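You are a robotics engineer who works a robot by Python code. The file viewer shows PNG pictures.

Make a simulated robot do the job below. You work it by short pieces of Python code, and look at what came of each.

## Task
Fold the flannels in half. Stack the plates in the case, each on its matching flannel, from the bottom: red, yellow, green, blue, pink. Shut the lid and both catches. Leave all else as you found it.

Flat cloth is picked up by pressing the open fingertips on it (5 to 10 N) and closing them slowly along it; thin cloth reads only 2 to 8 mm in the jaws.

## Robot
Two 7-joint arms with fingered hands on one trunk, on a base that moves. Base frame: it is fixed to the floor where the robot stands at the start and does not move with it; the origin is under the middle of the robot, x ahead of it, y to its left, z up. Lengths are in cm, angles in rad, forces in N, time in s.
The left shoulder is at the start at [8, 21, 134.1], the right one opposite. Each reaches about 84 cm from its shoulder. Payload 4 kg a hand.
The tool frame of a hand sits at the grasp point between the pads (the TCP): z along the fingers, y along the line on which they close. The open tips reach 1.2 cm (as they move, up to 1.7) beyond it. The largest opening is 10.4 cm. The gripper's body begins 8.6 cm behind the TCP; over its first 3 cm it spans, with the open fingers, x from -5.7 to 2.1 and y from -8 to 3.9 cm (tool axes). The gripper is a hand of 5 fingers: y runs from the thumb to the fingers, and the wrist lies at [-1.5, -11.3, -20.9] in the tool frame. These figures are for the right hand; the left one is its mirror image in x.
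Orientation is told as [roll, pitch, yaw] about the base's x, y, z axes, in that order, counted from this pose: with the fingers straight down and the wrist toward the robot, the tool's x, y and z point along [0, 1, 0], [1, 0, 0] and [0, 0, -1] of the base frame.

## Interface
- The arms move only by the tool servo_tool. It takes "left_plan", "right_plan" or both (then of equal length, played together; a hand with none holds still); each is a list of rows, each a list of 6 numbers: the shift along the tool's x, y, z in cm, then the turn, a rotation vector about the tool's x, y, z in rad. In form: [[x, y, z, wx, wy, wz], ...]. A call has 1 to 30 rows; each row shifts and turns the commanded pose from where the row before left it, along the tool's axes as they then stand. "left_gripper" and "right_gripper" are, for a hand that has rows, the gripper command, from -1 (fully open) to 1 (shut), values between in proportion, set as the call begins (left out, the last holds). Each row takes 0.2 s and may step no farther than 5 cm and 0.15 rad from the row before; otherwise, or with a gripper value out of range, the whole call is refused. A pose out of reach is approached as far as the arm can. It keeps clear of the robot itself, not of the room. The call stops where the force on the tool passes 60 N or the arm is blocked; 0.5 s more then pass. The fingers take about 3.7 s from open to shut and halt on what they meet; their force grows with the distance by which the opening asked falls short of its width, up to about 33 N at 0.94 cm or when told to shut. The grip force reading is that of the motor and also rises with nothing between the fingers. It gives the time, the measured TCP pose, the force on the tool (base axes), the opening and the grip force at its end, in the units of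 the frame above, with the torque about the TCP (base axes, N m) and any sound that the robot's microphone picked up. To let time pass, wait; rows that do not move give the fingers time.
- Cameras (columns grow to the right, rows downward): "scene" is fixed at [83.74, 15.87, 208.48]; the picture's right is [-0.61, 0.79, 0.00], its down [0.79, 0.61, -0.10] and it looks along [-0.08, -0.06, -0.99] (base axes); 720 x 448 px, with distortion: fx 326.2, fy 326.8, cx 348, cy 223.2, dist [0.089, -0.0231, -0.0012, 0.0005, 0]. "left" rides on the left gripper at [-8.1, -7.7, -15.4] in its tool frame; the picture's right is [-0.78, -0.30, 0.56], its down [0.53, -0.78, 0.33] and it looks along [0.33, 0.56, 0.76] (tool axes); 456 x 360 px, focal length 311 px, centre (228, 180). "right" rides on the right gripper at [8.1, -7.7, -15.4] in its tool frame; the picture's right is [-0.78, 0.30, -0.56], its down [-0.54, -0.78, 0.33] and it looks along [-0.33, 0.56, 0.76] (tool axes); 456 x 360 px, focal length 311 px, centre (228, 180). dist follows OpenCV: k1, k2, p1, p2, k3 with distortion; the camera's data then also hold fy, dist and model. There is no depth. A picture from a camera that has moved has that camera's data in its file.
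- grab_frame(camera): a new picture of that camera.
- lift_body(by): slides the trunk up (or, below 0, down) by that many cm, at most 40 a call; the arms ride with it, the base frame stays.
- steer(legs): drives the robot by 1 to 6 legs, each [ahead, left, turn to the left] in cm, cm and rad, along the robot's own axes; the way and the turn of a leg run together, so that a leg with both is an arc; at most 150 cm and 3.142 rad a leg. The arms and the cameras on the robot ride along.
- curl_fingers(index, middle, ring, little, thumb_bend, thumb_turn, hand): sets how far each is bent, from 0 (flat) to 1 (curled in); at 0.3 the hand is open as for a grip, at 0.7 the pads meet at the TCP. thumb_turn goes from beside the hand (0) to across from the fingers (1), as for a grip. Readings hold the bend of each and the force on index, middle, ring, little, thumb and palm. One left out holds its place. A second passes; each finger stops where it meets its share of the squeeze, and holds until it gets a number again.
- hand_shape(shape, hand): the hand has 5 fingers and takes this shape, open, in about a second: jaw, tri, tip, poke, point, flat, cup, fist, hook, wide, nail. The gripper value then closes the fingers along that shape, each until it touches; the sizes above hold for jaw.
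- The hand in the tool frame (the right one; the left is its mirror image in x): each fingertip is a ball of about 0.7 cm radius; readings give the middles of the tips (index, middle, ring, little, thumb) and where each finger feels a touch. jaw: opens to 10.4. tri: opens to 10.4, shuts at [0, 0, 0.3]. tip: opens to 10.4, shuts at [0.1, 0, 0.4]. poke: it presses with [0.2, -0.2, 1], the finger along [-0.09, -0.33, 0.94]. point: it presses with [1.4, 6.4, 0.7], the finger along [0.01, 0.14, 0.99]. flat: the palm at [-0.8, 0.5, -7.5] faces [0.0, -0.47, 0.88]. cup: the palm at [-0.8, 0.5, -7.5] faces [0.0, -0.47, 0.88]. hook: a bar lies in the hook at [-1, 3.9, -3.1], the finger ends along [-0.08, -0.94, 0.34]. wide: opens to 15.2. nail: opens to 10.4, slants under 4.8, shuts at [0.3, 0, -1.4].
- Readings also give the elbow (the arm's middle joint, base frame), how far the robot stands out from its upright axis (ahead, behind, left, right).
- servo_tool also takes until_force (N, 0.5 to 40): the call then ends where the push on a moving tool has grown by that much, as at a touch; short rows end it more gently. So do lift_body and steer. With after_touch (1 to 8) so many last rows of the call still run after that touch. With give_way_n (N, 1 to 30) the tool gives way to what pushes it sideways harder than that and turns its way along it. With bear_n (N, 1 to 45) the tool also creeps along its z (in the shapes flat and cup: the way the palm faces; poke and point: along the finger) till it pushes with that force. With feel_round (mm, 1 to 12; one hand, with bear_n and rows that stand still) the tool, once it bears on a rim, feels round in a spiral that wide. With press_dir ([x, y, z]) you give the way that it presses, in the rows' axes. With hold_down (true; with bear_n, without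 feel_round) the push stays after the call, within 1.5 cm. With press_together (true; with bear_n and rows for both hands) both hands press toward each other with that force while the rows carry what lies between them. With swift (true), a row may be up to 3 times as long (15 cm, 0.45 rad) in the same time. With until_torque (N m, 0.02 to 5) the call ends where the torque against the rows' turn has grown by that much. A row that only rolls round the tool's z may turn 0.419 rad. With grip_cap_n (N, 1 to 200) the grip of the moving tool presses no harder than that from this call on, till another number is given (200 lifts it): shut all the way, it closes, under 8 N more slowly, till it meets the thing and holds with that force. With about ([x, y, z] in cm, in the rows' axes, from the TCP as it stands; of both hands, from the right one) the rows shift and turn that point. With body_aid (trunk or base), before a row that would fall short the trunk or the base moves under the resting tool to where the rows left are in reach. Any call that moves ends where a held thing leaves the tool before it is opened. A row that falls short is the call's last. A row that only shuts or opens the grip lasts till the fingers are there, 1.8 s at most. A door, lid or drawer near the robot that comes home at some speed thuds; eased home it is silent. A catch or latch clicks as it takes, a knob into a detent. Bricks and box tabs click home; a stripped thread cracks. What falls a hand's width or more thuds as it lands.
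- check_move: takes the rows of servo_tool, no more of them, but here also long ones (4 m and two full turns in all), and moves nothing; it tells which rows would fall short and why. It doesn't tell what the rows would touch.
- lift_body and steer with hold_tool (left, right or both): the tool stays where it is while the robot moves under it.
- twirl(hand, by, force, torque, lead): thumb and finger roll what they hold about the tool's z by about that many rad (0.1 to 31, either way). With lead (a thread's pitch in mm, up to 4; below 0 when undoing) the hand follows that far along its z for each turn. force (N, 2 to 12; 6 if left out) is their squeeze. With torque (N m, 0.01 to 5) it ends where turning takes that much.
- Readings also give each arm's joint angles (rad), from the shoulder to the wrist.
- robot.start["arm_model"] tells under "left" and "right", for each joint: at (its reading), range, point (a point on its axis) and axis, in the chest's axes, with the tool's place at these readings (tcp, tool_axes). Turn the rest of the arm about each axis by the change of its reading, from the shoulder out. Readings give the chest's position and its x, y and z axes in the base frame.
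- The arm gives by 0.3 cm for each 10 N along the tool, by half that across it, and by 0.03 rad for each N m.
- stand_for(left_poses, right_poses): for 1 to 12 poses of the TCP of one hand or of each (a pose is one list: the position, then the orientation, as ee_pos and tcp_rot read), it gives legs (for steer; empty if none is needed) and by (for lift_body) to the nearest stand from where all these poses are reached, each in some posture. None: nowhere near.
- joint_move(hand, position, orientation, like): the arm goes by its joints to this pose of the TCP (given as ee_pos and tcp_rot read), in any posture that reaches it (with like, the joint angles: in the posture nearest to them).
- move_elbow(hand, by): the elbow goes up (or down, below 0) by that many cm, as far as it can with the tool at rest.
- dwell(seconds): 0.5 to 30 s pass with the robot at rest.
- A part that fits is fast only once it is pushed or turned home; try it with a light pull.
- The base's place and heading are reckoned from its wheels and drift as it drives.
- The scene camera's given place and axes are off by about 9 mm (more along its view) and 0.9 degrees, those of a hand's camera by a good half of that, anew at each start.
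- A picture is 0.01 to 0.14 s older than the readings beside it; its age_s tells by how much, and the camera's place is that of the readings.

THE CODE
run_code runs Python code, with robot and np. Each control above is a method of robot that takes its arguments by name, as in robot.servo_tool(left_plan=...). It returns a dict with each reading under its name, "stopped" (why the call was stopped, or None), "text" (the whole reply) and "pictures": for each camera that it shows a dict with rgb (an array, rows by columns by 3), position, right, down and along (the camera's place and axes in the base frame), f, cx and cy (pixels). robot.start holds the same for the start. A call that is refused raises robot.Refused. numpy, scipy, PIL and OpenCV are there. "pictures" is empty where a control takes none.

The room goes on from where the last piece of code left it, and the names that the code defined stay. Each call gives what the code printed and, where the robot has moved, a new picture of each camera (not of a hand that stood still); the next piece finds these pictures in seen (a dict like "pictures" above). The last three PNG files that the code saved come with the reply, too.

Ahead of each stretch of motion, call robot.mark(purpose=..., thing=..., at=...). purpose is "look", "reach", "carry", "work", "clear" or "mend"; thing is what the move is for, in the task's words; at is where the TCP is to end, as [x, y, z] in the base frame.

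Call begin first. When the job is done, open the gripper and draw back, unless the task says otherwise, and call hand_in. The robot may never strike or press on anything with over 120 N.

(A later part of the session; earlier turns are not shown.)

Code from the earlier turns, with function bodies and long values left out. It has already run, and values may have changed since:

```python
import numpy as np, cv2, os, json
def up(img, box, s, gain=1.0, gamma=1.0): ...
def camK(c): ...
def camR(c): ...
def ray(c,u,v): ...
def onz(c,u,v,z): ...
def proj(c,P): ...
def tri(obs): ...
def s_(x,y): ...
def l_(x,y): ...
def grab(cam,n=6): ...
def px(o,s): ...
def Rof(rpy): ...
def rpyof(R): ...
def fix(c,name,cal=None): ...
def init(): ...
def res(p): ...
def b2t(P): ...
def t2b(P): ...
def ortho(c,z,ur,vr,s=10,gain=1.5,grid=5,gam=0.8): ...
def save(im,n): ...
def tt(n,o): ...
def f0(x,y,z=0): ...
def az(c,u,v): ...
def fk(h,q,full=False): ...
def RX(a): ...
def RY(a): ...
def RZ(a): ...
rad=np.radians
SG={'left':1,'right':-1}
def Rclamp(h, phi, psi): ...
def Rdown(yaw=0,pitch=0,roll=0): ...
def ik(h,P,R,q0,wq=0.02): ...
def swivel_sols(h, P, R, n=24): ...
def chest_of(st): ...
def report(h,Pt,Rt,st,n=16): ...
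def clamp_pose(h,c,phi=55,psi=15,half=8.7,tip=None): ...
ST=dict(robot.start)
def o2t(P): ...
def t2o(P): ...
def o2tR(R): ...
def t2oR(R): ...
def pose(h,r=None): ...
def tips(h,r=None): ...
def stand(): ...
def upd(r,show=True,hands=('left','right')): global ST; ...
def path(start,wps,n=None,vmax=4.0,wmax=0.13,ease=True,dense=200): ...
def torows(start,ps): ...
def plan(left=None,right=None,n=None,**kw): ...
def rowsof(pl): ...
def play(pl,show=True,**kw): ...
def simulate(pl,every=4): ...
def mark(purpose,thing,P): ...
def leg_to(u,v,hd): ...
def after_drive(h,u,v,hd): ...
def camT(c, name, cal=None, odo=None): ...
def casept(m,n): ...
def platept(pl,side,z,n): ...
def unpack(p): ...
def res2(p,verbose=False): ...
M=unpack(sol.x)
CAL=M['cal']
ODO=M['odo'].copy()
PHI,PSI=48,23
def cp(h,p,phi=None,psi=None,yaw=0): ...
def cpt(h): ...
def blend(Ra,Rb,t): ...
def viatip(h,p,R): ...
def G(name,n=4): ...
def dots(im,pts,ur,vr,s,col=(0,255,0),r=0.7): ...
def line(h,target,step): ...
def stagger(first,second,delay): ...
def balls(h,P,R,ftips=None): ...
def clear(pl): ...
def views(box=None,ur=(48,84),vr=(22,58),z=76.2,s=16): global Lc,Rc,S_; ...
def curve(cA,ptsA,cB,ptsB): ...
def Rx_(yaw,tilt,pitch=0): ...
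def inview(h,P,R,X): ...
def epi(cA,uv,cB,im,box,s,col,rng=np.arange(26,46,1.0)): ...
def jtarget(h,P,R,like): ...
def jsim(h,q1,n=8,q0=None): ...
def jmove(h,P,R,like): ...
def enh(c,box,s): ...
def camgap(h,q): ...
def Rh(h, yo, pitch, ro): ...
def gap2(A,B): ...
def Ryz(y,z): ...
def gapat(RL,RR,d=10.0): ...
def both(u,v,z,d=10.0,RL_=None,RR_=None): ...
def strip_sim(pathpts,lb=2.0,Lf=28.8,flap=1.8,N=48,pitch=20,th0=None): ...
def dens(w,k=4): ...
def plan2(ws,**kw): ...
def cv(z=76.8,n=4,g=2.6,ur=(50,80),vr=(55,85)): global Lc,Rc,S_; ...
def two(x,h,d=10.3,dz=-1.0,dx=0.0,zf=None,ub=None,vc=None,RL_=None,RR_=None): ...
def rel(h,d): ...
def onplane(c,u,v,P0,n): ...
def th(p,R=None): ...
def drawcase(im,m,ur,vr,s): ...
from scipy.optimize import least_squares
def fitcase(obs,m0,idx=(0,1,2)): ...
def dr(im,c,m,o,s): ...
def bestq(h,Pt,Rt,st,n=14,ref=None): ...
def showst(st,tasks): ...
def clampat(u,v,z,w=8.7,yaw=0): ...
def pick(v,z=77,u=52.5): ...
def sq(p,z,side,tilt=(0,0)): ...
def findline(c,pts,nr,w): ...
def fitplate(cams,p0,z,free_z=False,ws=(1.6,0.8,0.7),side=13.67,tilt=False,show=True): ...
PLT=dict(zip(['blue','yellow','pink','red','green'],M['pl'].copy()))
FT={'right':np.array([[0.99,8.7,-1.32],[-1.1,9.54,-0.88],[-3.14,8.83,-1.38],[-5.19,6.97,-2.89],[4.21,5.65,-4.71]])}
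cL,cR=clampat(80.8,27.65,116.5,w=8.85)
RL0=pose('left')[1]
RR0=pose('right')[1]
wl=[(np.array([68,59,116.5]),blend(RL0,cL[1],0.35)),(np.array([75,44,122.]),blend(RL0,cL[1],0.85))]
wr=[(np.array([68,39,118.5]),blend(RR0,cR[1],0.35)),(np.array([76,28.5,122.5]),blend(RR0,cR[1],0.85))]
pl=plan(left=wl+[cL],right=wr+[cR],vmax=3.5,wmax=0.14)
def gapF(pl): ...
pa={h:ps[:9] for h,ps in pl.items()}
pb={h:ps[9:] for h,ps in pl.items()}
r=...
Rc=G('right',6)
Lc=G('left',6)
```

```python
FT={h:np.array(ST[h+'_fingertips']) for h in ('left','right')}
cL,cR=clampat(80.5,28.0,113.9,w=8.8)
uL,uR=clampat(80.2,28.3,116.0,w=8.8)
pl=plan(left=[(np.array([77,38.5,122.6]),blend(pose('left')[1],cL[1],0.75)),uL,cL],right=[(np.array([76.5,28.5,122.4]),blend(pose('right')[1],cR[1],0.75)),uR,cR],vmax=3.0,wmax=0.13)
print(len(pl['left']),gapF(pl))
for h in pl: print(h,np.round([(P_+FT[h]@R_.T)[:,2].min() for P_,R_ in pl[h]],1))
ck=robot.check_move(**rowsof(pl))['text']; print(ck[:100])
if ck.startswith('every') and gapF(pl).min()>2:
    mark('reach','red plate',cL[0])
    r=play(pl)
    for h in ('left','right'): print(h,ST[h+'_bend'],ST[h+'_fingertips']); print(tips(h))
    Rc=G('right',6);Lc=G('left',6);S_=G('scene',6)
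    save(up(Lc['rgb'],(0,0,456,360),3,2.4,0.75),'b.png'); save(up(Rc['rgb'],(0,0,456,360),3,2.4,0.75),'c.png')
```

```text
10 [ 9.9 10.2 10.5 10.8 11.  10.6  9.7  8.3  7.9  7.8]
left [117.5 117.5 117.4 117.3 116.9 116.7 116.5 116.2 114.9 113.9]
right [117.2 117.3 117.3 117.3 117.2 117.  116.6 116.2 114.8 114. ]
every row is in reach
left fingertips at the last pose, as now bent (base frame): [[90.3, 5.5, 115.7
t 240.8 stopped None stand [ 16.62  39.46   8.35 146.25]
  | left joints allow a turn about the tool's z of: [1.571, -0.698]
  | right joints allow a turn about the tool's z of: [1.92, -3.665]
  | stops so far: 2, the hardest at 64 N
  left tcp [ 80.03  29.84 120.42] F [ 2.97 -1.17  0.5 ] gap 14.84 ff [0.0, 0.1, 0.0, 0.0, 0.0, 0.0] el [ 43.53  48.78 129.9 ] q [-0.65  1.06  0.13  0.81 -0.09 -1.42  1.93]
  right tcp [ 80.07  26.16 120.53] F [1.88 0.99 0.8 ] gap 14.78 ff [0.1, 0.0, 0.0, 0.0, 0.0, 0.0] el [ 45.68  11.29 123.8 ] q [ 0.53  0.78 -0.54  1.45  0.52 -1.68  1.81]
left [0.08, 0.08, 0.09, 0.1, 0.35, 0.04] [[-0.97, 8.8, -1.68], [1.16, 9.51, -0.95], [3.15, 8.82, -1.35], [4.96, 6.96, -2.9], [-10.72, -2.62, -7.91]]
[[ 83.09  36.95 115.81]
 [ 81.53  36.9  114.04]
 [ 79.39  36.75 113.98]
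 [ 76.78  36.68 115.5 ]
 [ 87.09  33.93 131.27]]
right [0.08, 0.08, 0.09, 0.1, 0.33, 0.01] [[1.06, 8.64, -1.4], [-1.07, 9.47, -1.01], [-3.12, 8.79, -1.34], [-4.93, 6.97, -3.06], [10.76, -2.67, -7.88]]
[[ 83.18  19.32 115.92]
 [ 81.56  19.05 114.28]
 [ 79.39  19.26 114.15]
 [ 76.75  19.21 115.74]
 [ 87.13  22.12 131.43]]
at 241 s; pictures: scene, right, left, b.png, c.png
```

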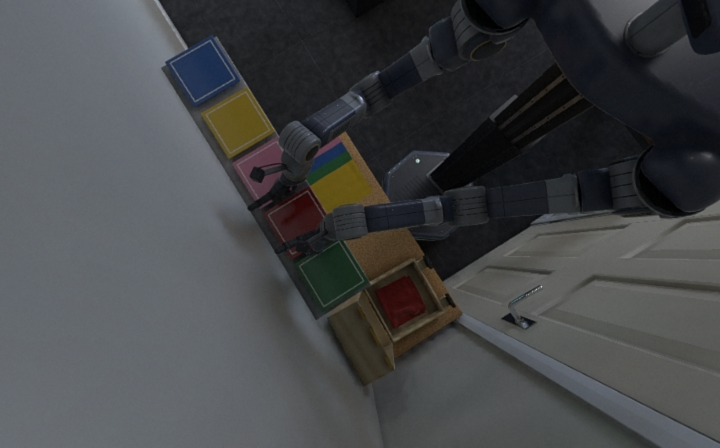

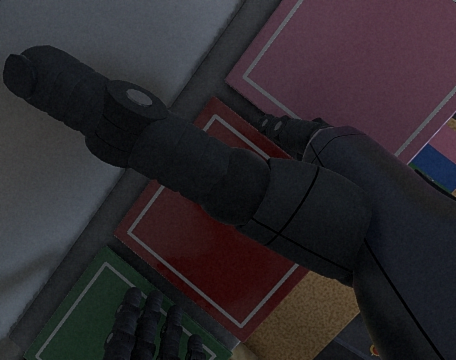

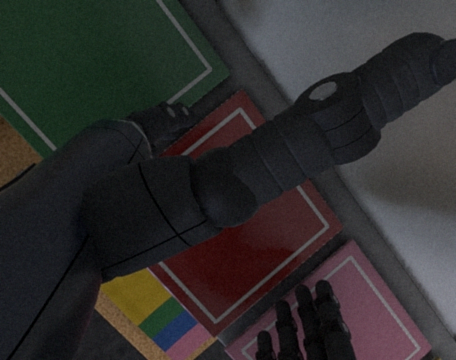

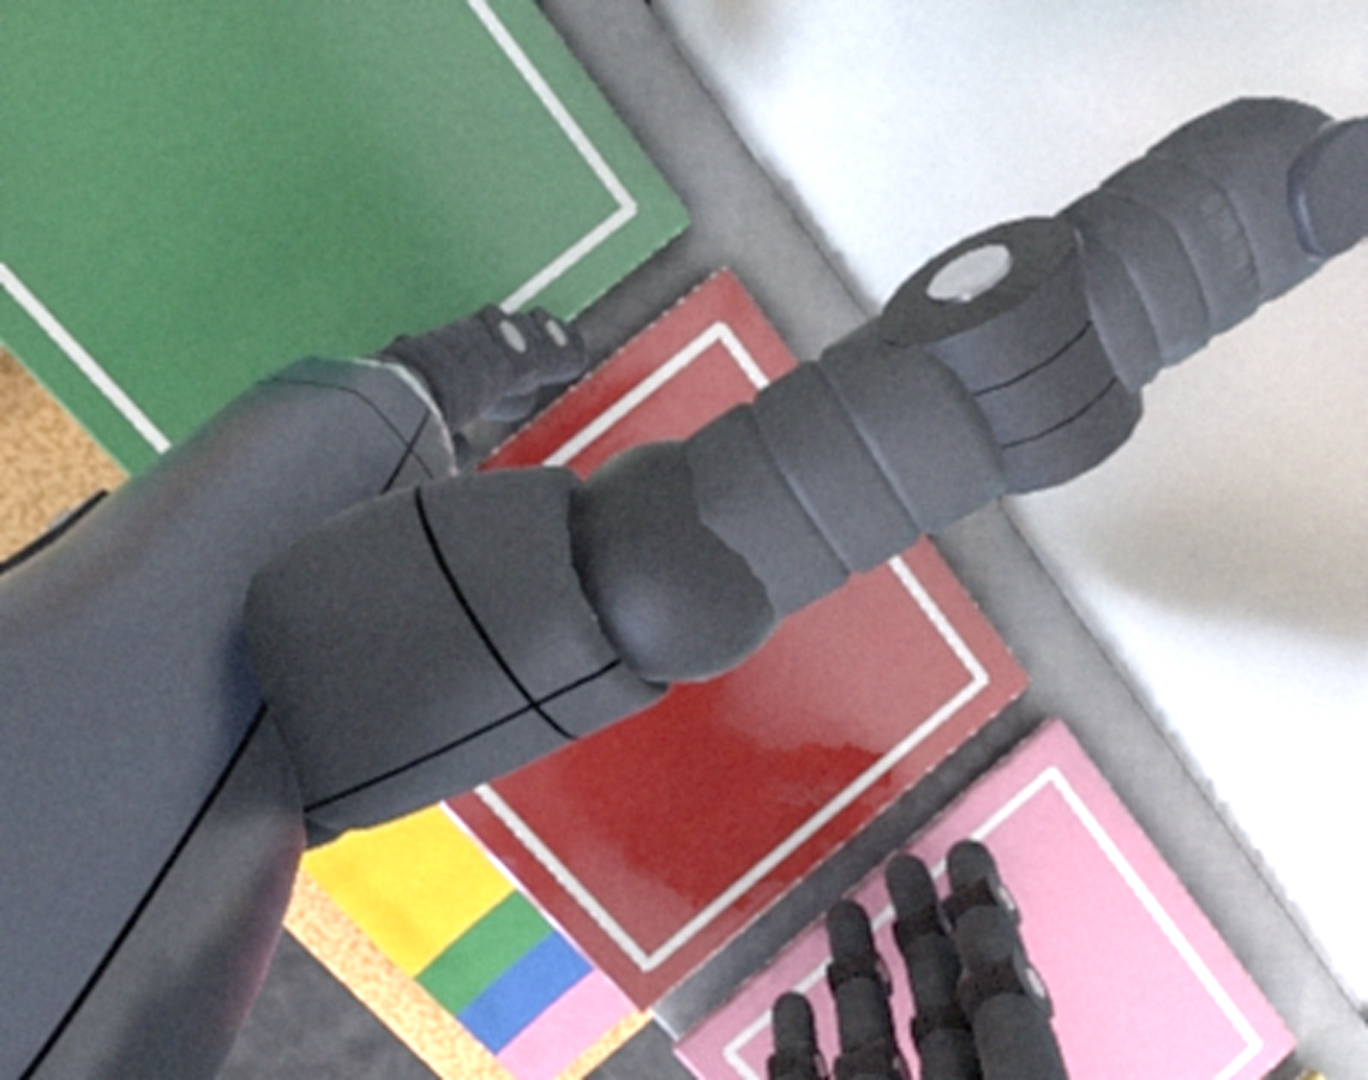

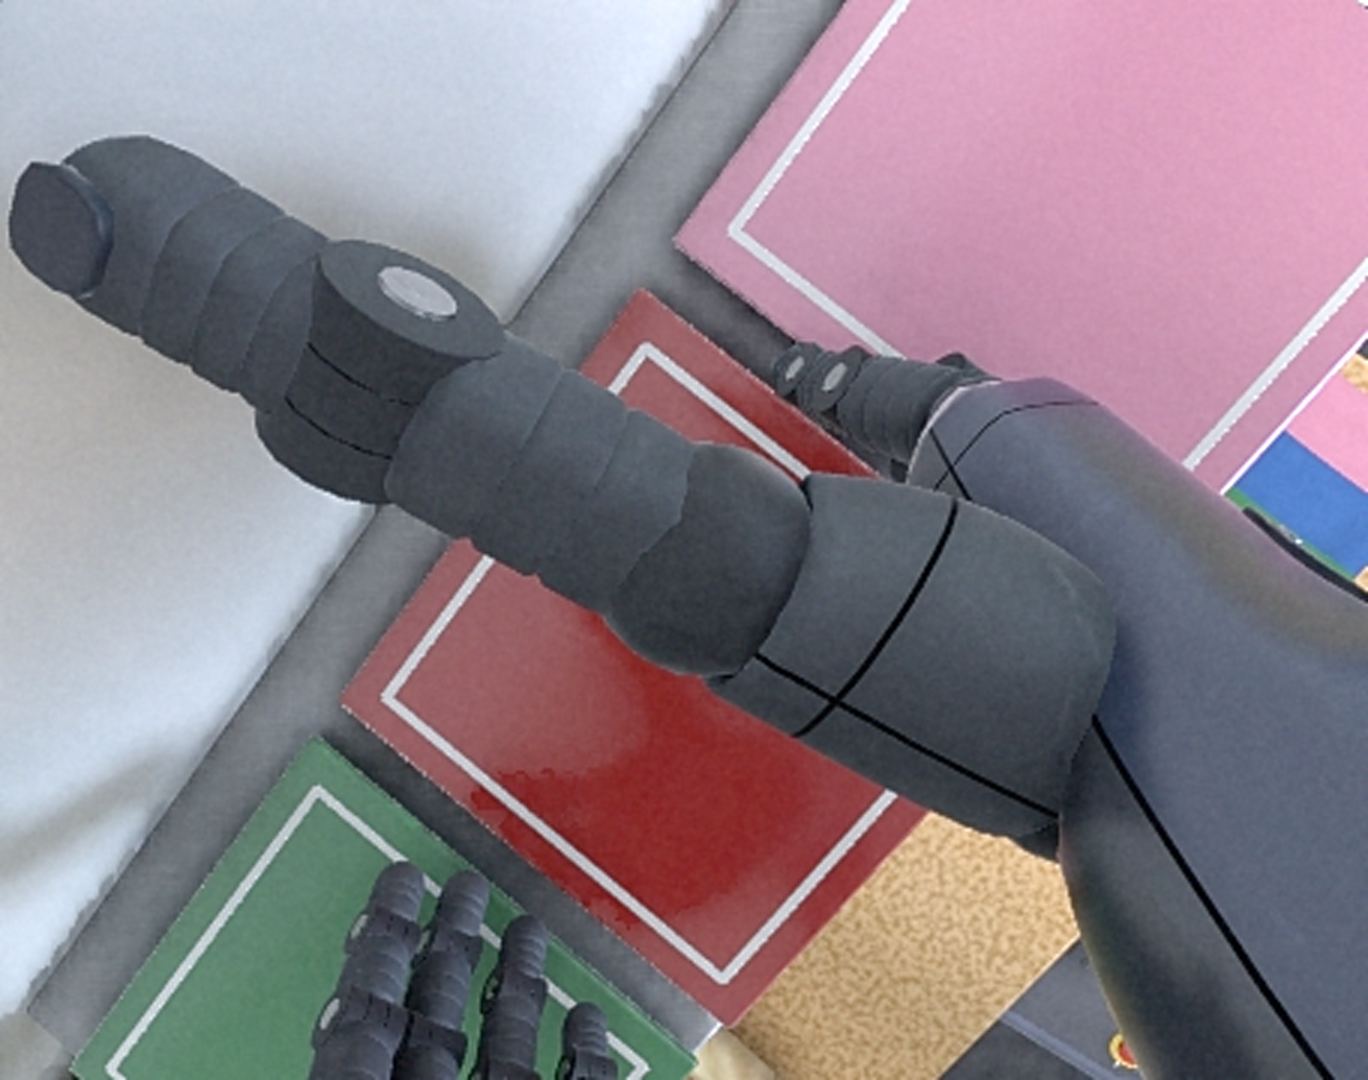

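```python
cur={'red':(80.5,28.0,0),'green':(80.65,45.6,0),'pink':(80.5,10.3,0)}
for k in ('red','green','pink'):
    for nm,cs in (('L',[Lc]),('R',[Rc]),('LR',[Lc,Rc])):
        print(k,nm,end=' '); x_=fitplate(cs,cur[k],111.9,k=='red' or nm=='LR')
def ovl(c,box,s,g=2.6):
    im=up(c['rgb'],box,s,g,0.75).copy()
    for h in ('left','right'):
        for P_ in tips(h)[:4]:
            q=proj(c,t2b(P_[None]))[0]; d=np.linalg.norm(t2b(P_)-np.array(c['position'])); z=(t2b(P_)-np.array(c['position']))@np.array(c['along'])
            cv2.circle(im,tuple(((q-box[:2]+.5)*s-.5).astype(int)),int(0.7*311/z*s),(0,255,0),1)
    return im
save(np.hstack([ovl(Lc,(230,250,370,360),6),ovl(Rc,(90,250,230,360),6)]),'a.png')
save(np.hstack([ovl(Lc,(110,70,250,180),6),ovl(Rc,(210,80,350,190),6)]),'b.png')
save(np.hstack([ortho(c,111.9,(70,92),(14,42),30,2.4,grid=2) for c in (Lc,Rc)]),'c.png')
```

```text
red L plate u 80.28 v 27.80 yaw -0.11 z 111.71 tilt 0.0 0.0 n/side [10 13  9 22] med res 0.003
red R plate u 80.58 v 28.17 yaw -0.12 z 111.90 tilt 0.0 0.0 n/side [11 13 22  8] med res 0.004
red LR plate u 80.50 v 28.04 yaw -0.37 z 112.13 tilt 0.0 0.0 n/side [15 26 32 30] med res 0.033
green L plate u 80.38 v 45.57 yaw -1.04 z 111.90 tilt 0.0 0.0 n/side [9 9 0 6] med res 0.027
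green R plate u 80.65 v 45.89 yaw -0.15 z 111.90 tilt 0.0 0.0 n/side [22  0  0 10] med res 0.008
green LR plate u 80.53 v 45.47 yaw -0.16 z 112.45 tilt 0.0 0.0 n/side [22  8  0 19] med res 0.015
pink L plate u 80.19 v 10.21 yaw -0.00 z 111.90 tilt 0.0 0.0 n/side [22  0 11  0] med res 0.006
pink R plate u 80.49 v 10.43 yaw -0.16 z 111.90 tilt 0.0 0.0 n/side [11 10  9  0] med res 0.010
pink LR plate u 80.12 v 10.47 yaw -0.05 z 112.26 tilt 0.0 0.0 n/side [26  0 20  0] med res 0.007
at 241 s; pictures: a.png, b.png, c.png
```

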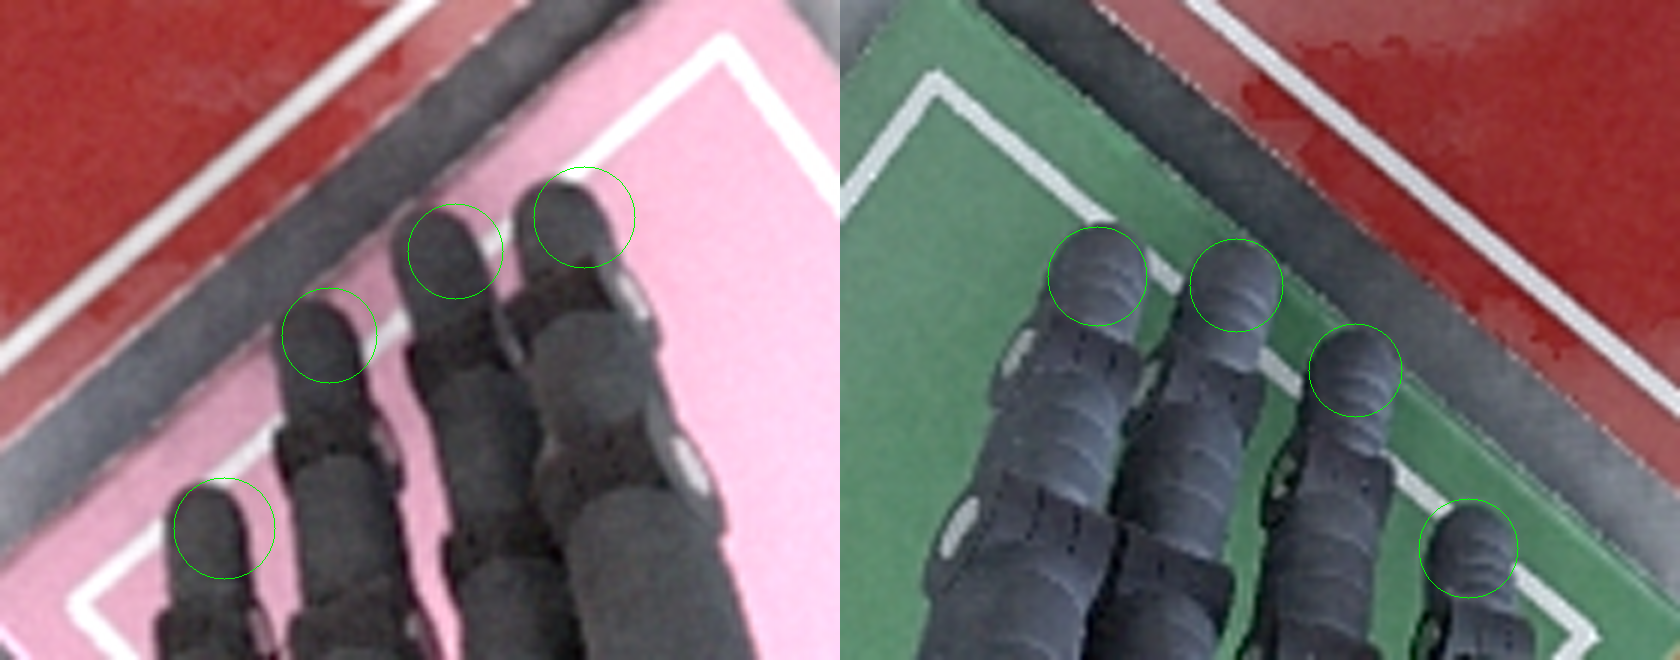

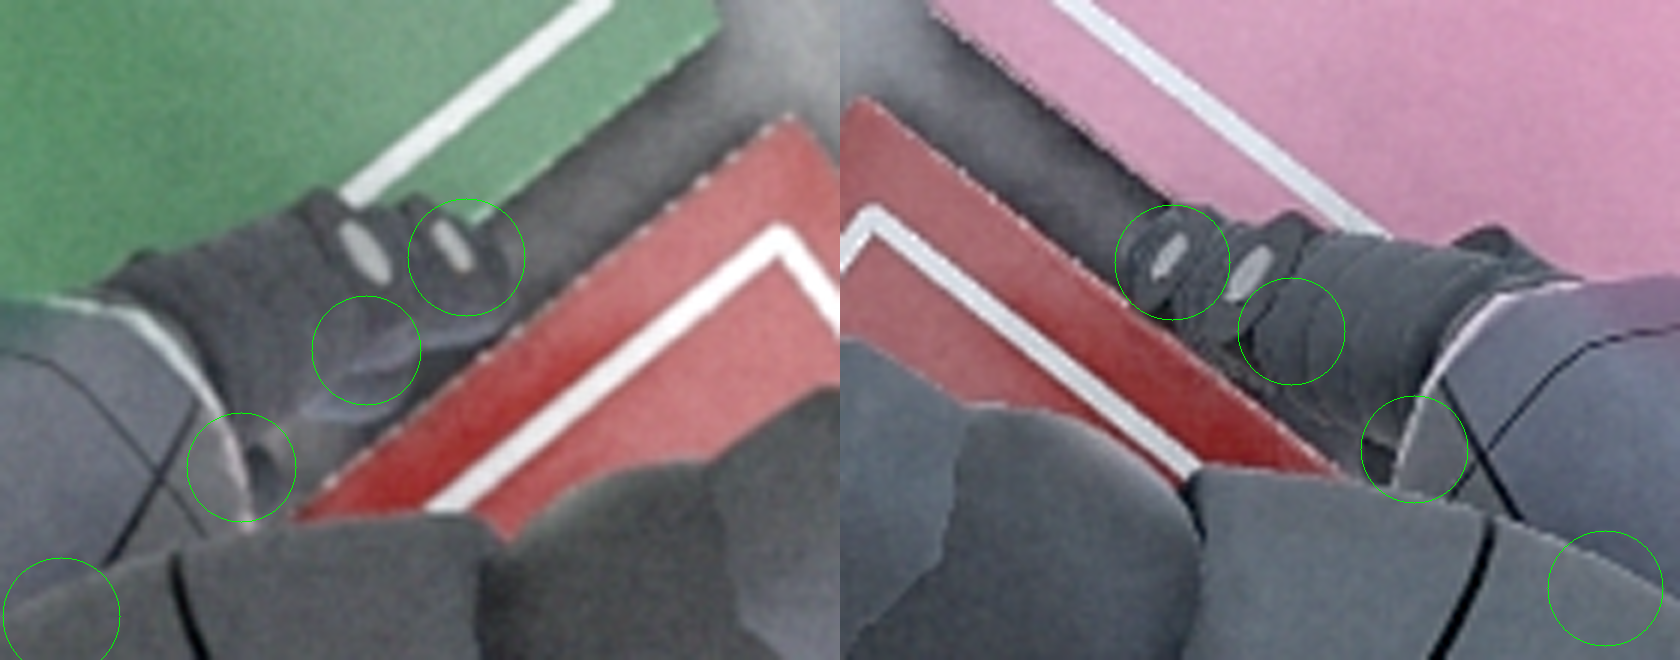

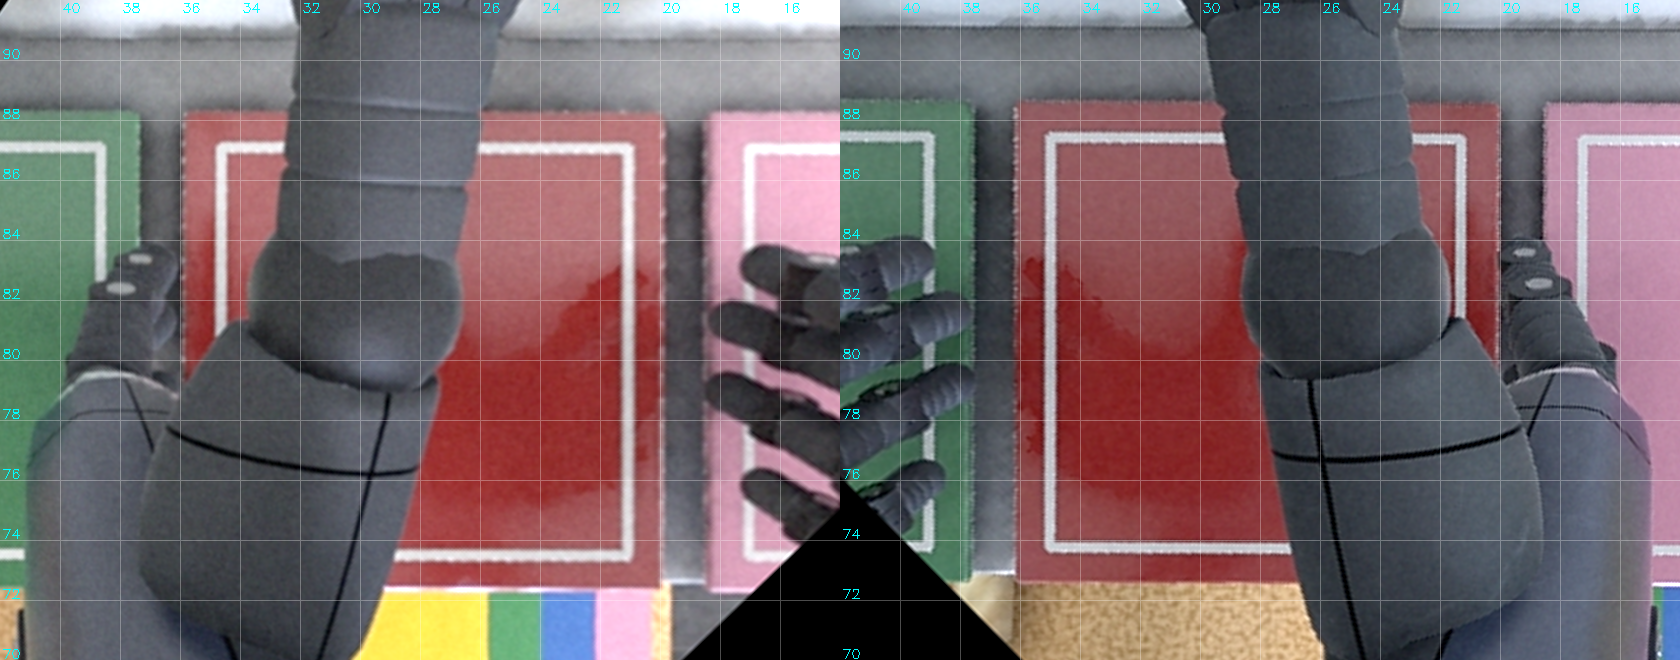

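```python
print({k:np.round(v,4).tolist() for k,v in CAL.items()})
RAW={'left':grab('left',12),'right':grab('right',12)}
for nm,box in (('left',(240,270,350,360)),('right',(100,270,215,360))):
    save(up(RAW[nm]['rgb'],box,12,3.0,0.8),'a.png' if nm=='left' else 'b.png')
save(np.hstack([up(RAW['left']['rgb'],(145,90,205,150),14,3.2,0.8),up(RAW['right']['rgb'],(248,100,308,160),14,3.6,0.8)]),'c.png')
```

```text
{'scene': [-0.7251, -0.1763, -0.0405, -0.0104, 0.0062, -0.0037], 'left': [0.0615, -0.022, 0.1428, -0.0114, 0.0067, -0.0016], 'right': [-0.1104, -0.0351, -0.2944, 0.0059, -0.0026, 0.0069]}
at 241 s; pictures: a.png, b.png, c.png
```

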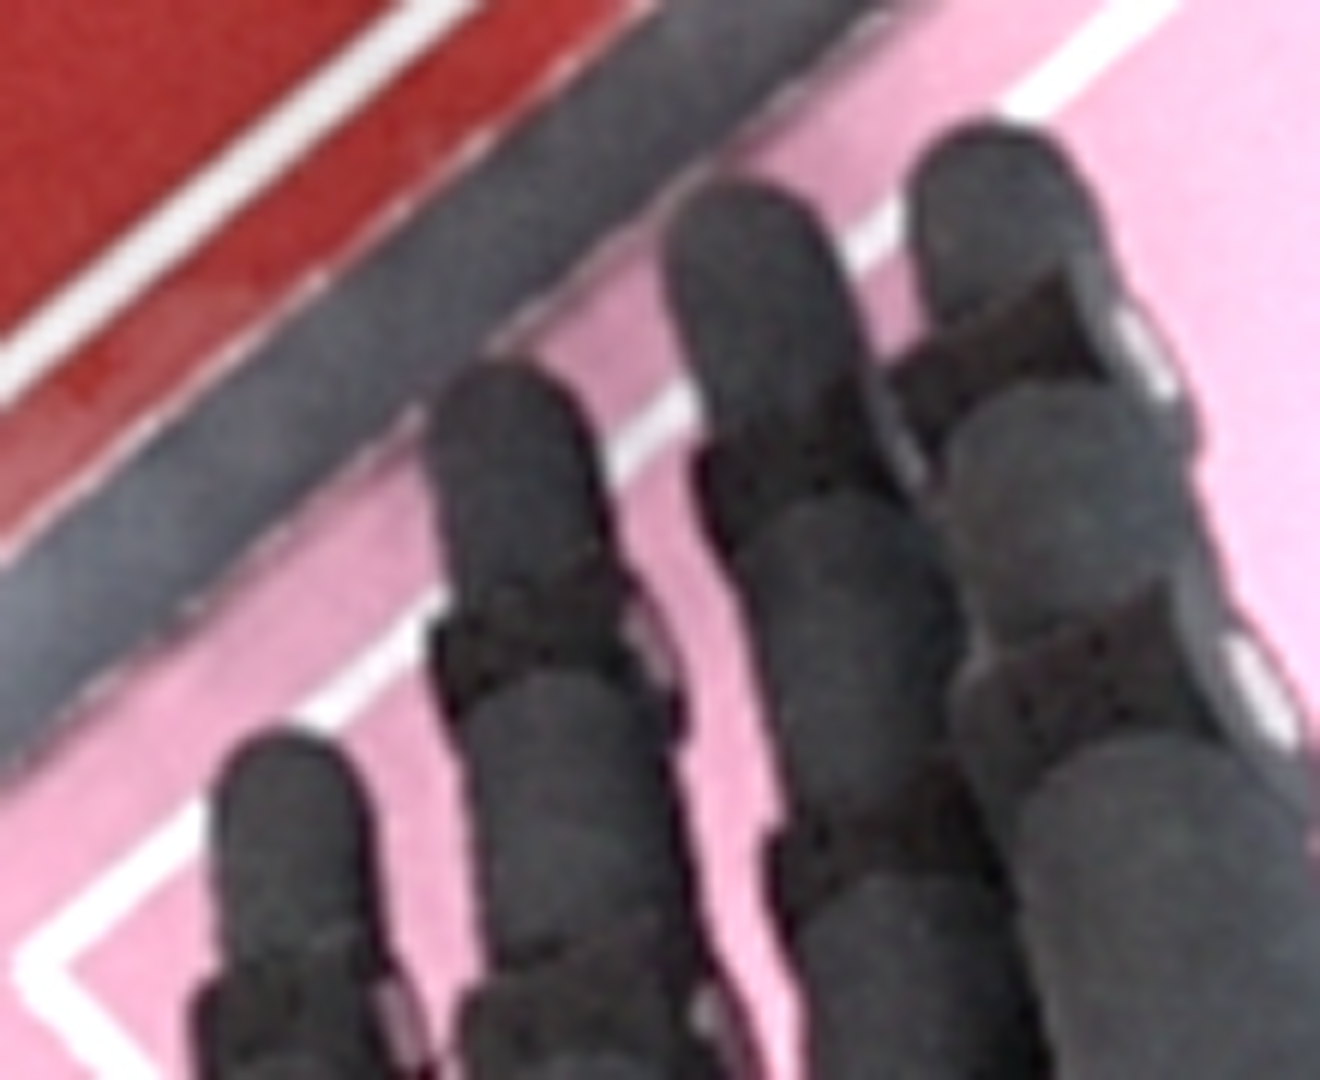

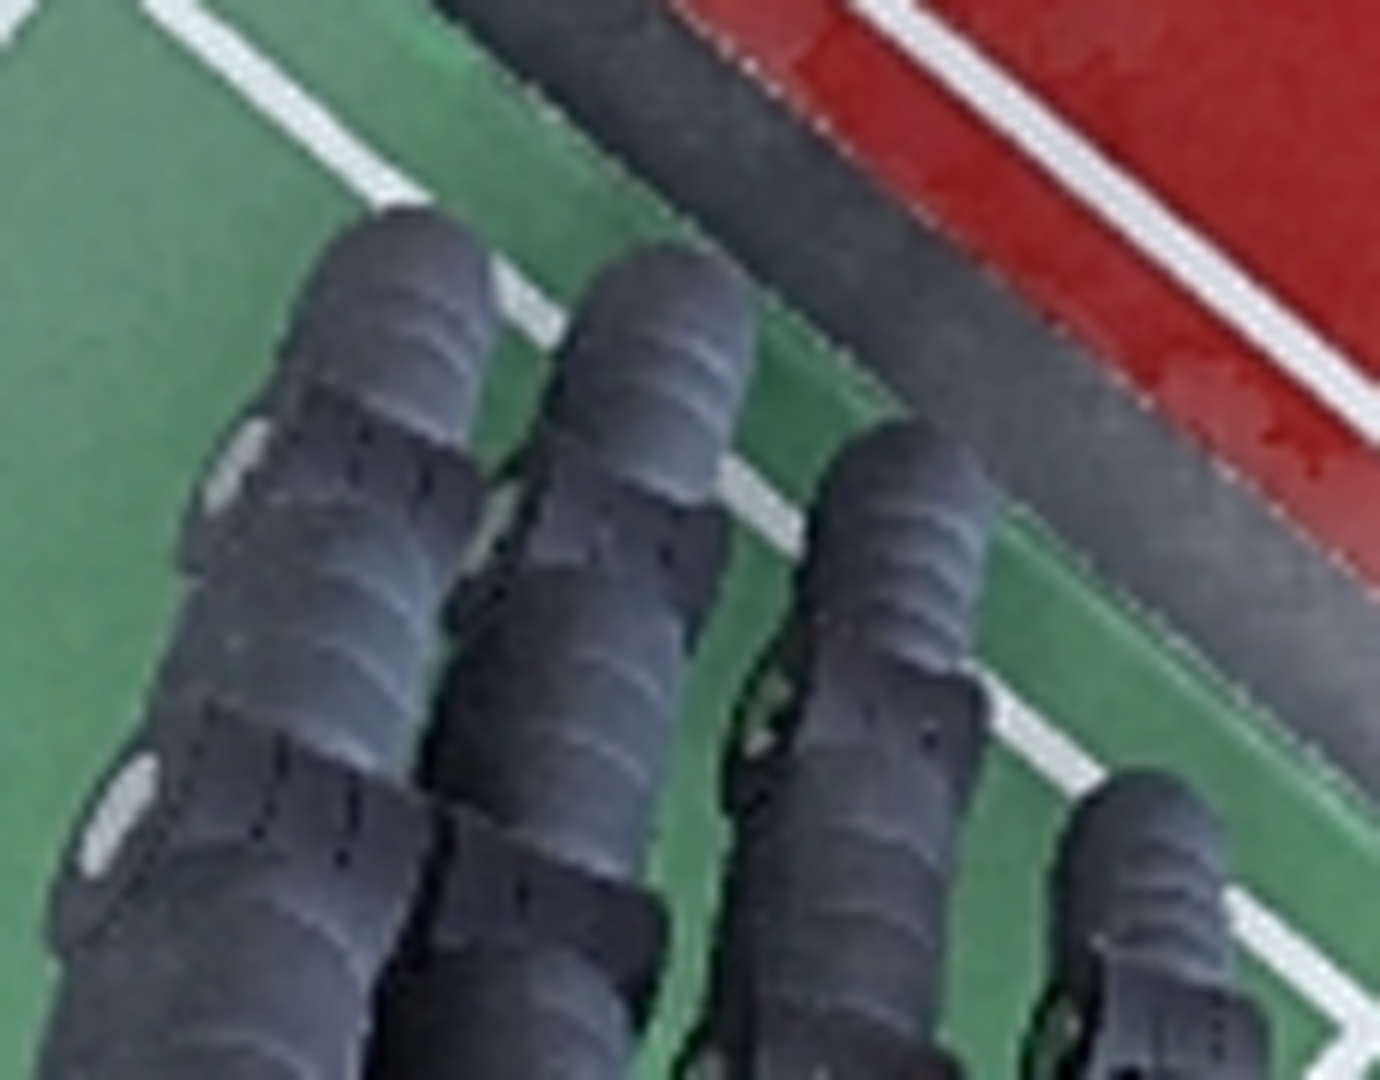

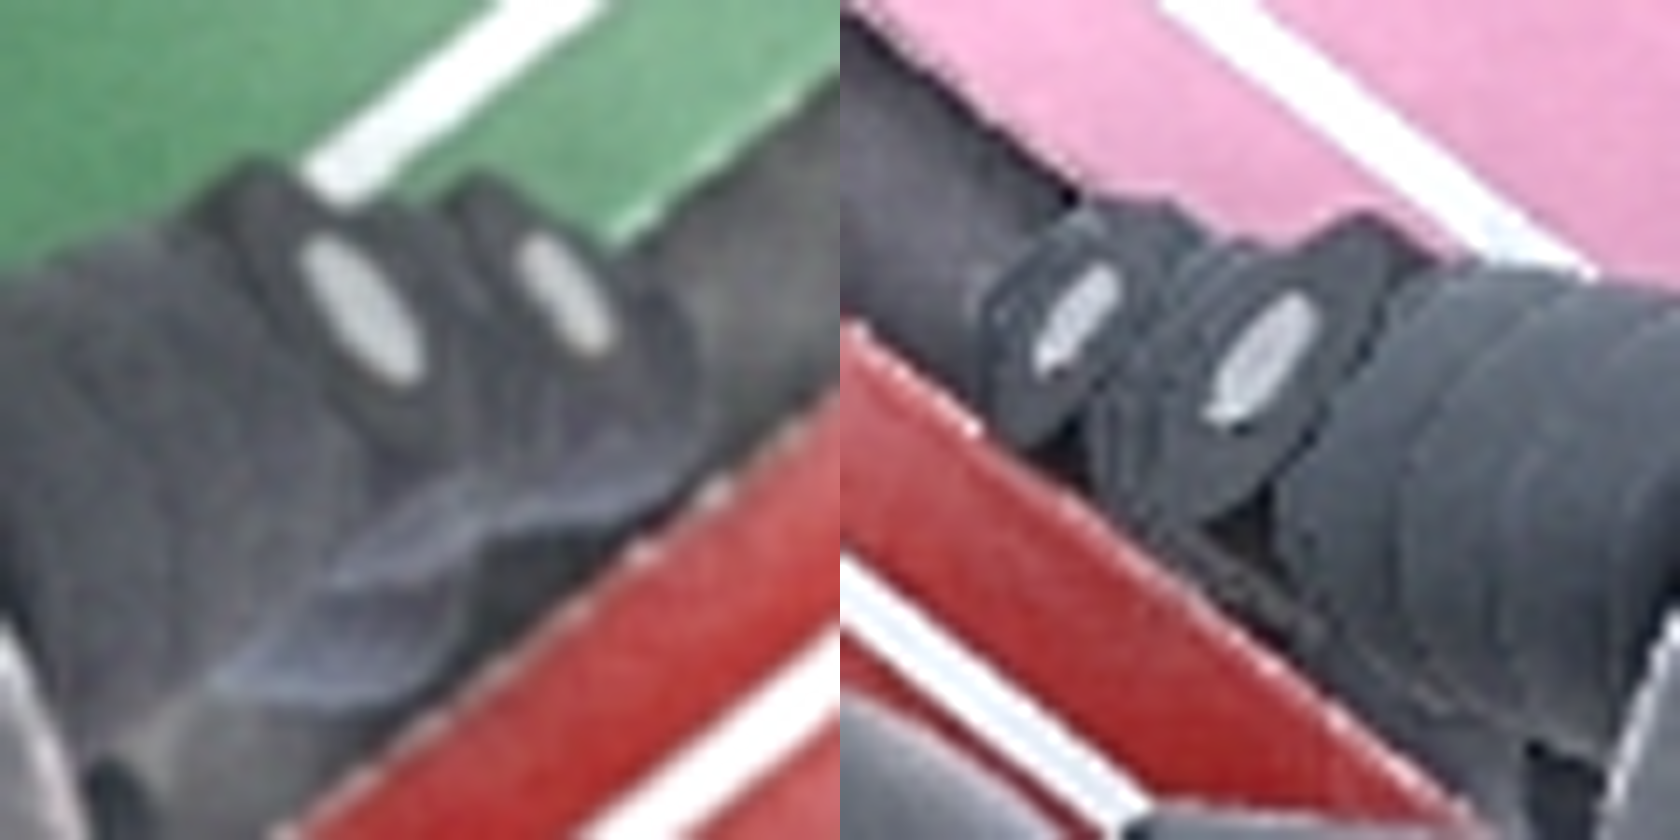

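```python
tl,tr=tips('left'),tips('right')
a_=px((240,270),12); b_=px((100,270),12); c_=px((145,90),14); d_=px((248,100),14)
TO=[('left','right',0,a_(1000,215),.5),('left','right',1,a_(750,268),.5),('left','right',2,a_(510,448),.5),('left','right',3,a_(290,808),.5),
    ('right','left',0,b_(403,300),.5),('right','left',1,b_(665,338),.5),('right','left',2,b_(903,512),.5),('right','left',3,b_(1142,852),.5),
    ('left','left',0,c_(563,380),1.2),('left','left',1,c_(352,585),1.2),('right','right',0,d_(275,340),1.5)]
TP={'left':tl,'right':tr}
LO=[]
for h in ('left','right'):
    c=camT(RAW[h],h)
    for k in ('red','green','pink'):
        x_=fitplate([c],cur[k],111.9,show=False); pts,nr=sq(x_,111.9,13.67)
        for i,r_ in findline(c,pts,nr,0.7):
            X=onz(c,*proj(c,(np.array(c['position'])+r_*20)[None])[0],111.9)
            if abs((b2t(X)-pts[i])@nr[i])<0.08: LO.append((h,k,i,proj(c,X[None])[0]))
print(len(LO))
rel0={'red':(0,0,0),'green':(0.06,17.73,-0.0017),'pink':(-0.07,-17.70,-0.0017)}
def unpack(x): return {'left':x[0:6],'right':x[6:12]},{'red':x[12:15],'green':x[15:18],'pink':x[18:21]},x[21],x[22],x[23:26]
def resB(x):
    cal,pp,z,side,da=unpack(x); cs={h:camT(RAW[h],h,cal[h]) for h in cal}
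    cs['left']['position']=cs['left']['position']+t2b(da)/2; cs['right']['position']=cs['right']['position']-t2b(da)/2
    o=[]; SQ={k:sq(pp[k],z,side) for k in pp}
    for h,k,i,q in LO: o.append((b2t(onz(cs[h],*q,z))-SQ[k][0][i])@SQ[k][1][i]/0.04)
    for h,g,i,q,s in TO: o+=list((proj(cs[h],t2b((TP[g][i]+(da/2 if g=='left' else -da/2))[None]))[0]-q)/s)
    for h in cal: o+=list((cal[h][:3]-CAL[h][:3]*0.5)/0.25)+list((cal[h][3:]-CAL[h][3:])/0.006)
    for k in ('green','pink'):
        d=RZ(-pp['red'][2]-0.002)@np.r_[pp[k][:2]-pp['red'][:2],0]; o+=[(d[0]-rel0[k][0])/0.06,(d[1]-rel0[k][1])/0.06]
    o+=[(side-13.67)/0.06]+list(da/0.08)
    return np.array(o)
x0=np.r_[CAL['left'],CAL['right'],cur['red'],cur['green'],cur['pink'],111.9,13.67,0,0,0]
s=least_squares(resB,x0,x_scale='jac'); cal,pp,z_,side_,da=unpack(s.x)
sd=np.sqrt(np.diag(np.linalg.inv(s.jac.T@s.jac)))
print({k:np.round(v,4).tolist() for k,v in cal.items()}); print({k:np.round(v,3).tolist() for k,v in pp.items()},z_,side_,da); print('sd',np.round(sd[12:23],3))
print('line rms',np.sqrt(np.mean(s.fun[:len(LO)]**2))*0.04,'tips',np.round(s.fun[len(LO):len(LO)+22],1),'priors',np.round(s.fun[len(LO)+22:],1))
```

```text
225
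{'left': [0.2232, -0.2196, -0.3003, -0.0095, 0.0081, -0.0027], 'right': [-0.1861, -0.1602, -0.5982, 0.0037, 0.0011, 0.0044]}
{'red': [80.579, 27.996, -0.001], 'green': [80.592, 45.672, -0.0], 'pink': [80.547, 10.307, 0.0]} 112.22790130685074 13.642269857715421 [-0.02  0.04  0.05]
sd [0.02 0.03 0.   0.05 0.04 0.   0.06 0.05 0.   0.05 0.03]
line rms 0.012446748492917362 tips [ 0.3 -1.   0.2  1.2 -1.1 -1.3  0.8  1.8 -0.8  2.5  1.3 -1.   0.8 -1.9 -1.8  0.1  0.6  0.4 -0.4  0.6 -1.7  1. ] priors [ 0.8 -0.8 -1.5  0.3  0.2 -0.2 -0.5 -0.6 -1.8 -0.4  0.6 -0.4 -0.4 -0.9  0.3  0.2 -0.5 -0.3  0.5  0.6]
at 241 s; pictures: none, as the robot has not moved
```

```python
CAL['left']=cal['left'].copy(); CAL['right']=cal['right'].copy(); CAL['scene'][2]-=0.37
ZP=112.2; SIDE=13.64; M['case'][6]+=0.35; M['case'][7]+=0.35; ZF=76.8
S_=G('scene',6); xs=fitplate([S_],PLT['red'],ZP,side=SIDE)
ODO[0]+=xs[0]-pp['red'][0]; ODO[1]+=xs[1]-pp['red'][1]
Rc=G('right',4);Lc=G('left',4); xr=fitplate([Lc,Rc],xs,ZP,True,side=SIDE)
def setclamp():
    global FT,RC_,TM
    FT={h:np.array(ST[h+'_fingertips']) for h in ('left','right')}; RC_={}; TM={}
    for h in FT:
        R_=Rclamp(h,PHI,PSI); d=R_@(FT[h][1]-FT[h][2]); RC_[h]=RZ(-np.arctan2(d[1],d[0]))@R_; TM[h]=FT[h][1:3].mean(0)
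setclamp()
def clampat(u,v,z,w=8.84,yaw=0,tilt=0):
    Q=RZ(yaw)@RY(-rad(tilt)); c=np.array([u,v,z],float); o=[]
    for h in ('left','right'):
        R_=Q@RC_[h]; o.append((c+Q@np.array([0,SG[h]*w,0])-R_@TM[h],R_))
    return tuple(o)
ws=[clampat(xr[0],xr[1],113.2,yaw=xr[2]),clampat(xr[0],xr[1],111.87,yaw=xr[2])]
pa=plan2(ws[:1],vmax=0.5,wmax=0.04,ease=False)
pl={h:pa[h]+path(pa[h][-1],[ws[1][i]],n=5,ease=False) for i,h in enumerate(('left','right'))}
mark('reach','red plate',ws[1][0][0])
r=play(pl,until_force=8)
def tp():
    for h in ('left','right'): print(h,np.round(tips(h)[1:3],2).tolist(),ST[h+'_finger forces'],ST.get(h+'_touch') if max(ST[h+'_finger forces'])>0.5 else '')
tp()
def pv():
    global Lc,Rc
    Rc=G('right',6);Lc=G('left',6)
    save(np.hstack([ovl(Lc,(200,220,360,360),5),ovl(Rc,(100,220,260,360),5)]),'a.png')
pv()
```

```text
plate u 80.77 v 27.61 yaw -0.10 z 112.20 tilt 0.0 0.0 n/side [18 16  1 22] med res 0.018
plate u 80.77 v 27.62 yaw -0.02 z 112.26 tilt 0.0 0.0 n/side [21 26 31 30] med res 0.008
t 242.9 stopped None stand [ 16.81  39.08   8.35 146.26]
  | left joints allow a turn about the tool's z of: [1.571, -0.524]
  | right joints allow a turn about the tool's z of: [1.745, -3.142]
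  | stops so far: 2, the hardest at 64 N
  left tcp [ 79.81  29.55 118.29] F [ 2.69 -4.56  3.  ] gap 14.84 ff [0.1, 1.6, 0.2, 0.0, 0.0, 0.1] el [ 43.42  48.92 129.2 ] q [-0.64  1.03  0.14  0.8  -0.06 -1.38  1.85]
  right tcp [ 79.6   25.8  118.25] F [1.09 2.3  2.6 ] gap 14.78 ff [0.0, 2.4, 1.1, 0.1, 0.0, 0.1] el [ 44.92  10.88 123.  ] q [ 0.55  0.74 -0.55  1.42  0.55 -1.63  1.69]
left [[81.93, 36.64, 111.86], [79.63, 36.66, 112.11]] [0.1, 1.6, 0.2, 0.0, 0.0, 0.1] [None, [1.17, 9.95, -1.86], None, None, None]
right [[81.82, 18.84, 111.8], [79.55, 18.81, 112.04]] [0.0, 2.4, 1.1, 0.1, 0.0, 0.1] [None, [-1.47, 10.44, -0.71], [-3.25, 8.98, -2.33], None, None]
at 243 s; pictures: scene, right, left, a.png
```

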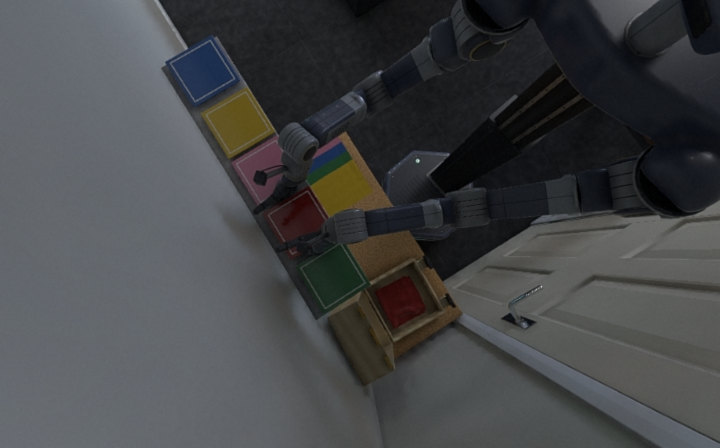

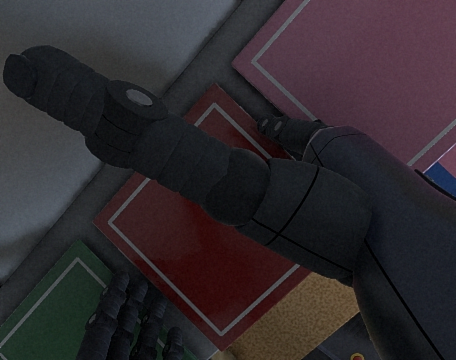

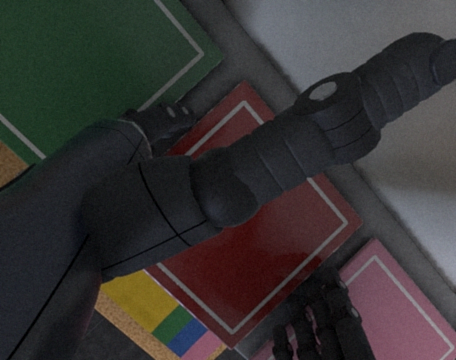

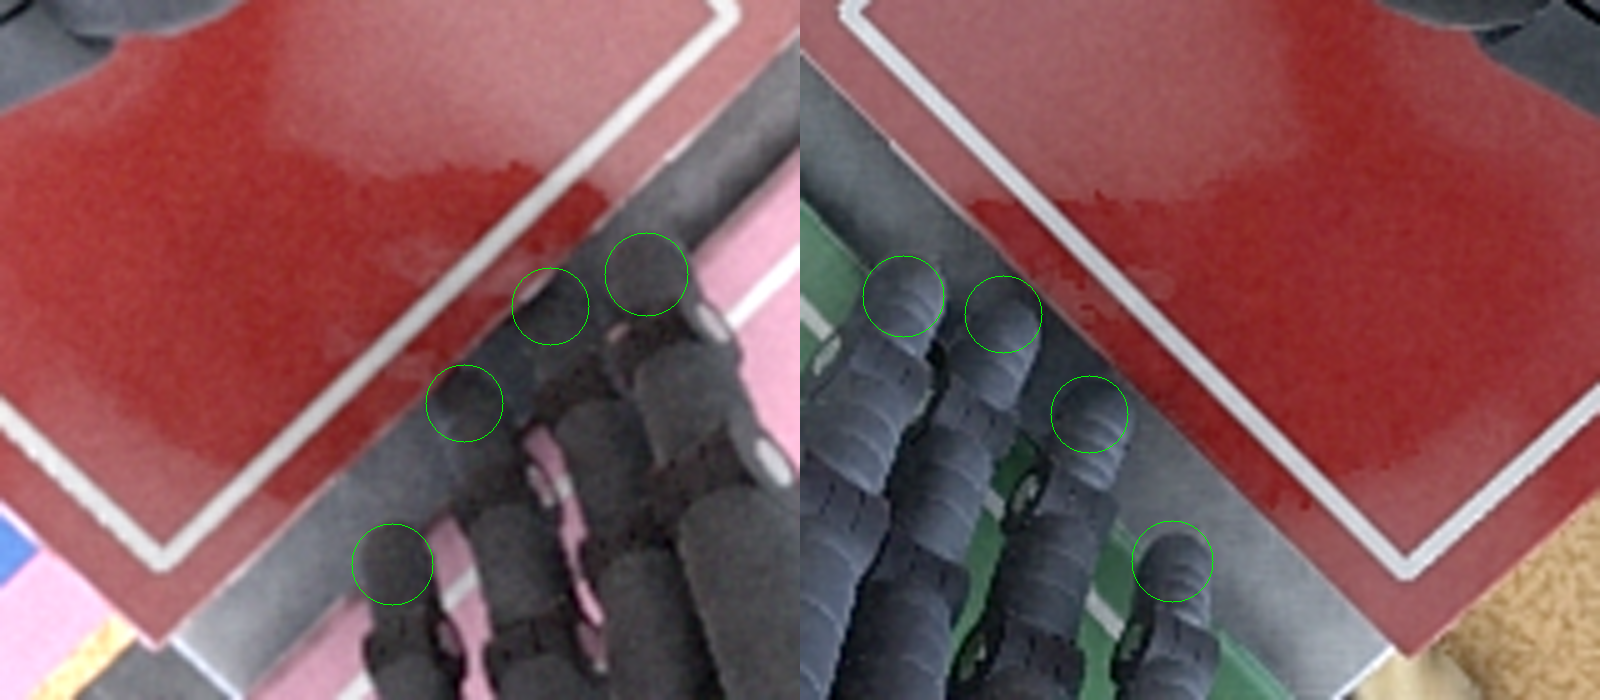

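```python
def touches():
    for h in ('left','right'):
        P_,R_=pose(h)
        for i,t in enumerate(ST.get(h+'_touch') or []):
            if t is not None and i<5 and ST[h+'_finger forces'][i]>0.3: print(' ',h,i,'F',ST[h+'_finger forces'][i],'at',np.round(P_+R_@np.array(t),2),'rel tip',np.round(R_@(np.array(t)-FT[h][i]),2))
touches()
wq=clampat(xr[0],xr[1],111.88,w=8.01+0.7-0.35,yaw=xr[2])
pl=plan2([wq],n=4,vmax=0.15,ease=False)
mark('reach','red plate',wq[0][0])
r=play(pl)
tp(); touches(); print(ST['left_bend'],ST['right_bend'])
pv()
```

```text
left 1 F 1.6 at [ 81.72  37.49 112.19] rel tip [-0.05  0.98  0.26]
  right 1 F 2.4 at [ 81.78  18.44 110.99] rel tip [ 0.03 -0.43 -1.  ]
  right 2 F 1.1 at [ 79.33  17.98 112.29] rel tip [-0.24 -0.89  0.43]
t 244.6 stopped None stand [ 16.81  39.08   8.35 146.25]
  | left joints allow a turn about the tool's z of: [1.571, -0.524]
  | right joints allow a turn about the tool's z of: [1.745, -3.142]
  | stops so far: 2, the hardest at 64 N
  left tcp [ 79.86  29.08 118.29] F [ 0.45 -1.54 -0.3 ] gap 14.84 ff [0.1, 1.1, 0.7, 0.0, 0.0, 0.1] el [ 43.49  48.73 129.4 ] q [-0.64  1.04  0.14  0.78 -0.07 -1.38  1.86]
  right tcp [ 79.76  26.   118.2 ] F [ 1.62 -1.86  0.8 ] gap 14.78 ff [0.0, 2.6, 0.8, 0.1, 0.0, 0.0] el [ 44.89  10.97 123.  ] q [ 0.54  0.74 -0.55  1.42  0.54 -1.62  1.69]
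left [[81.87, 36.26, 112.01], [79.73, 36.23, 111.95]] [0.1, 1.1, 0.7, 0.0, 0.0, 0.1] [None, [1.02, 9.2, -0.63], [3.15, 8.52, -1.12], None, None]
right [[81.73, 18.98, 111.77], [79.79, 18.95, 111.91]] [0.0, 2.6, 0.8, 0.1, 0.0, 0.0] [None, [-1.52, 9.72, -0.66], [-3.05, 8.4, -1.0], None, None]
  left 1 F 1.1 at [ 81.89  35.6  112.01] rel tip [ 0.09 -0.45  0.07]
  left 2 F 0.7 at [ 79.6   35.68 111.95] rel tip [-0.05 -0.37  0.06]
  right 1 F 2.6 at [ 81.67  19.15 111.38] rel tip [-0.26  0.07 -0.56]
  right 2 F 0.8 at [ 79.73  19.6  111.89] rel tip [-0.01  0.52  0.08]
[0.08, 0.08, 0.08, 0.1, 0.35, 0.04] [0.08, 0.08, 0.08, 0.1, 0.33, 0.01]
at 245 s; pictures: scene, left, a.png
```

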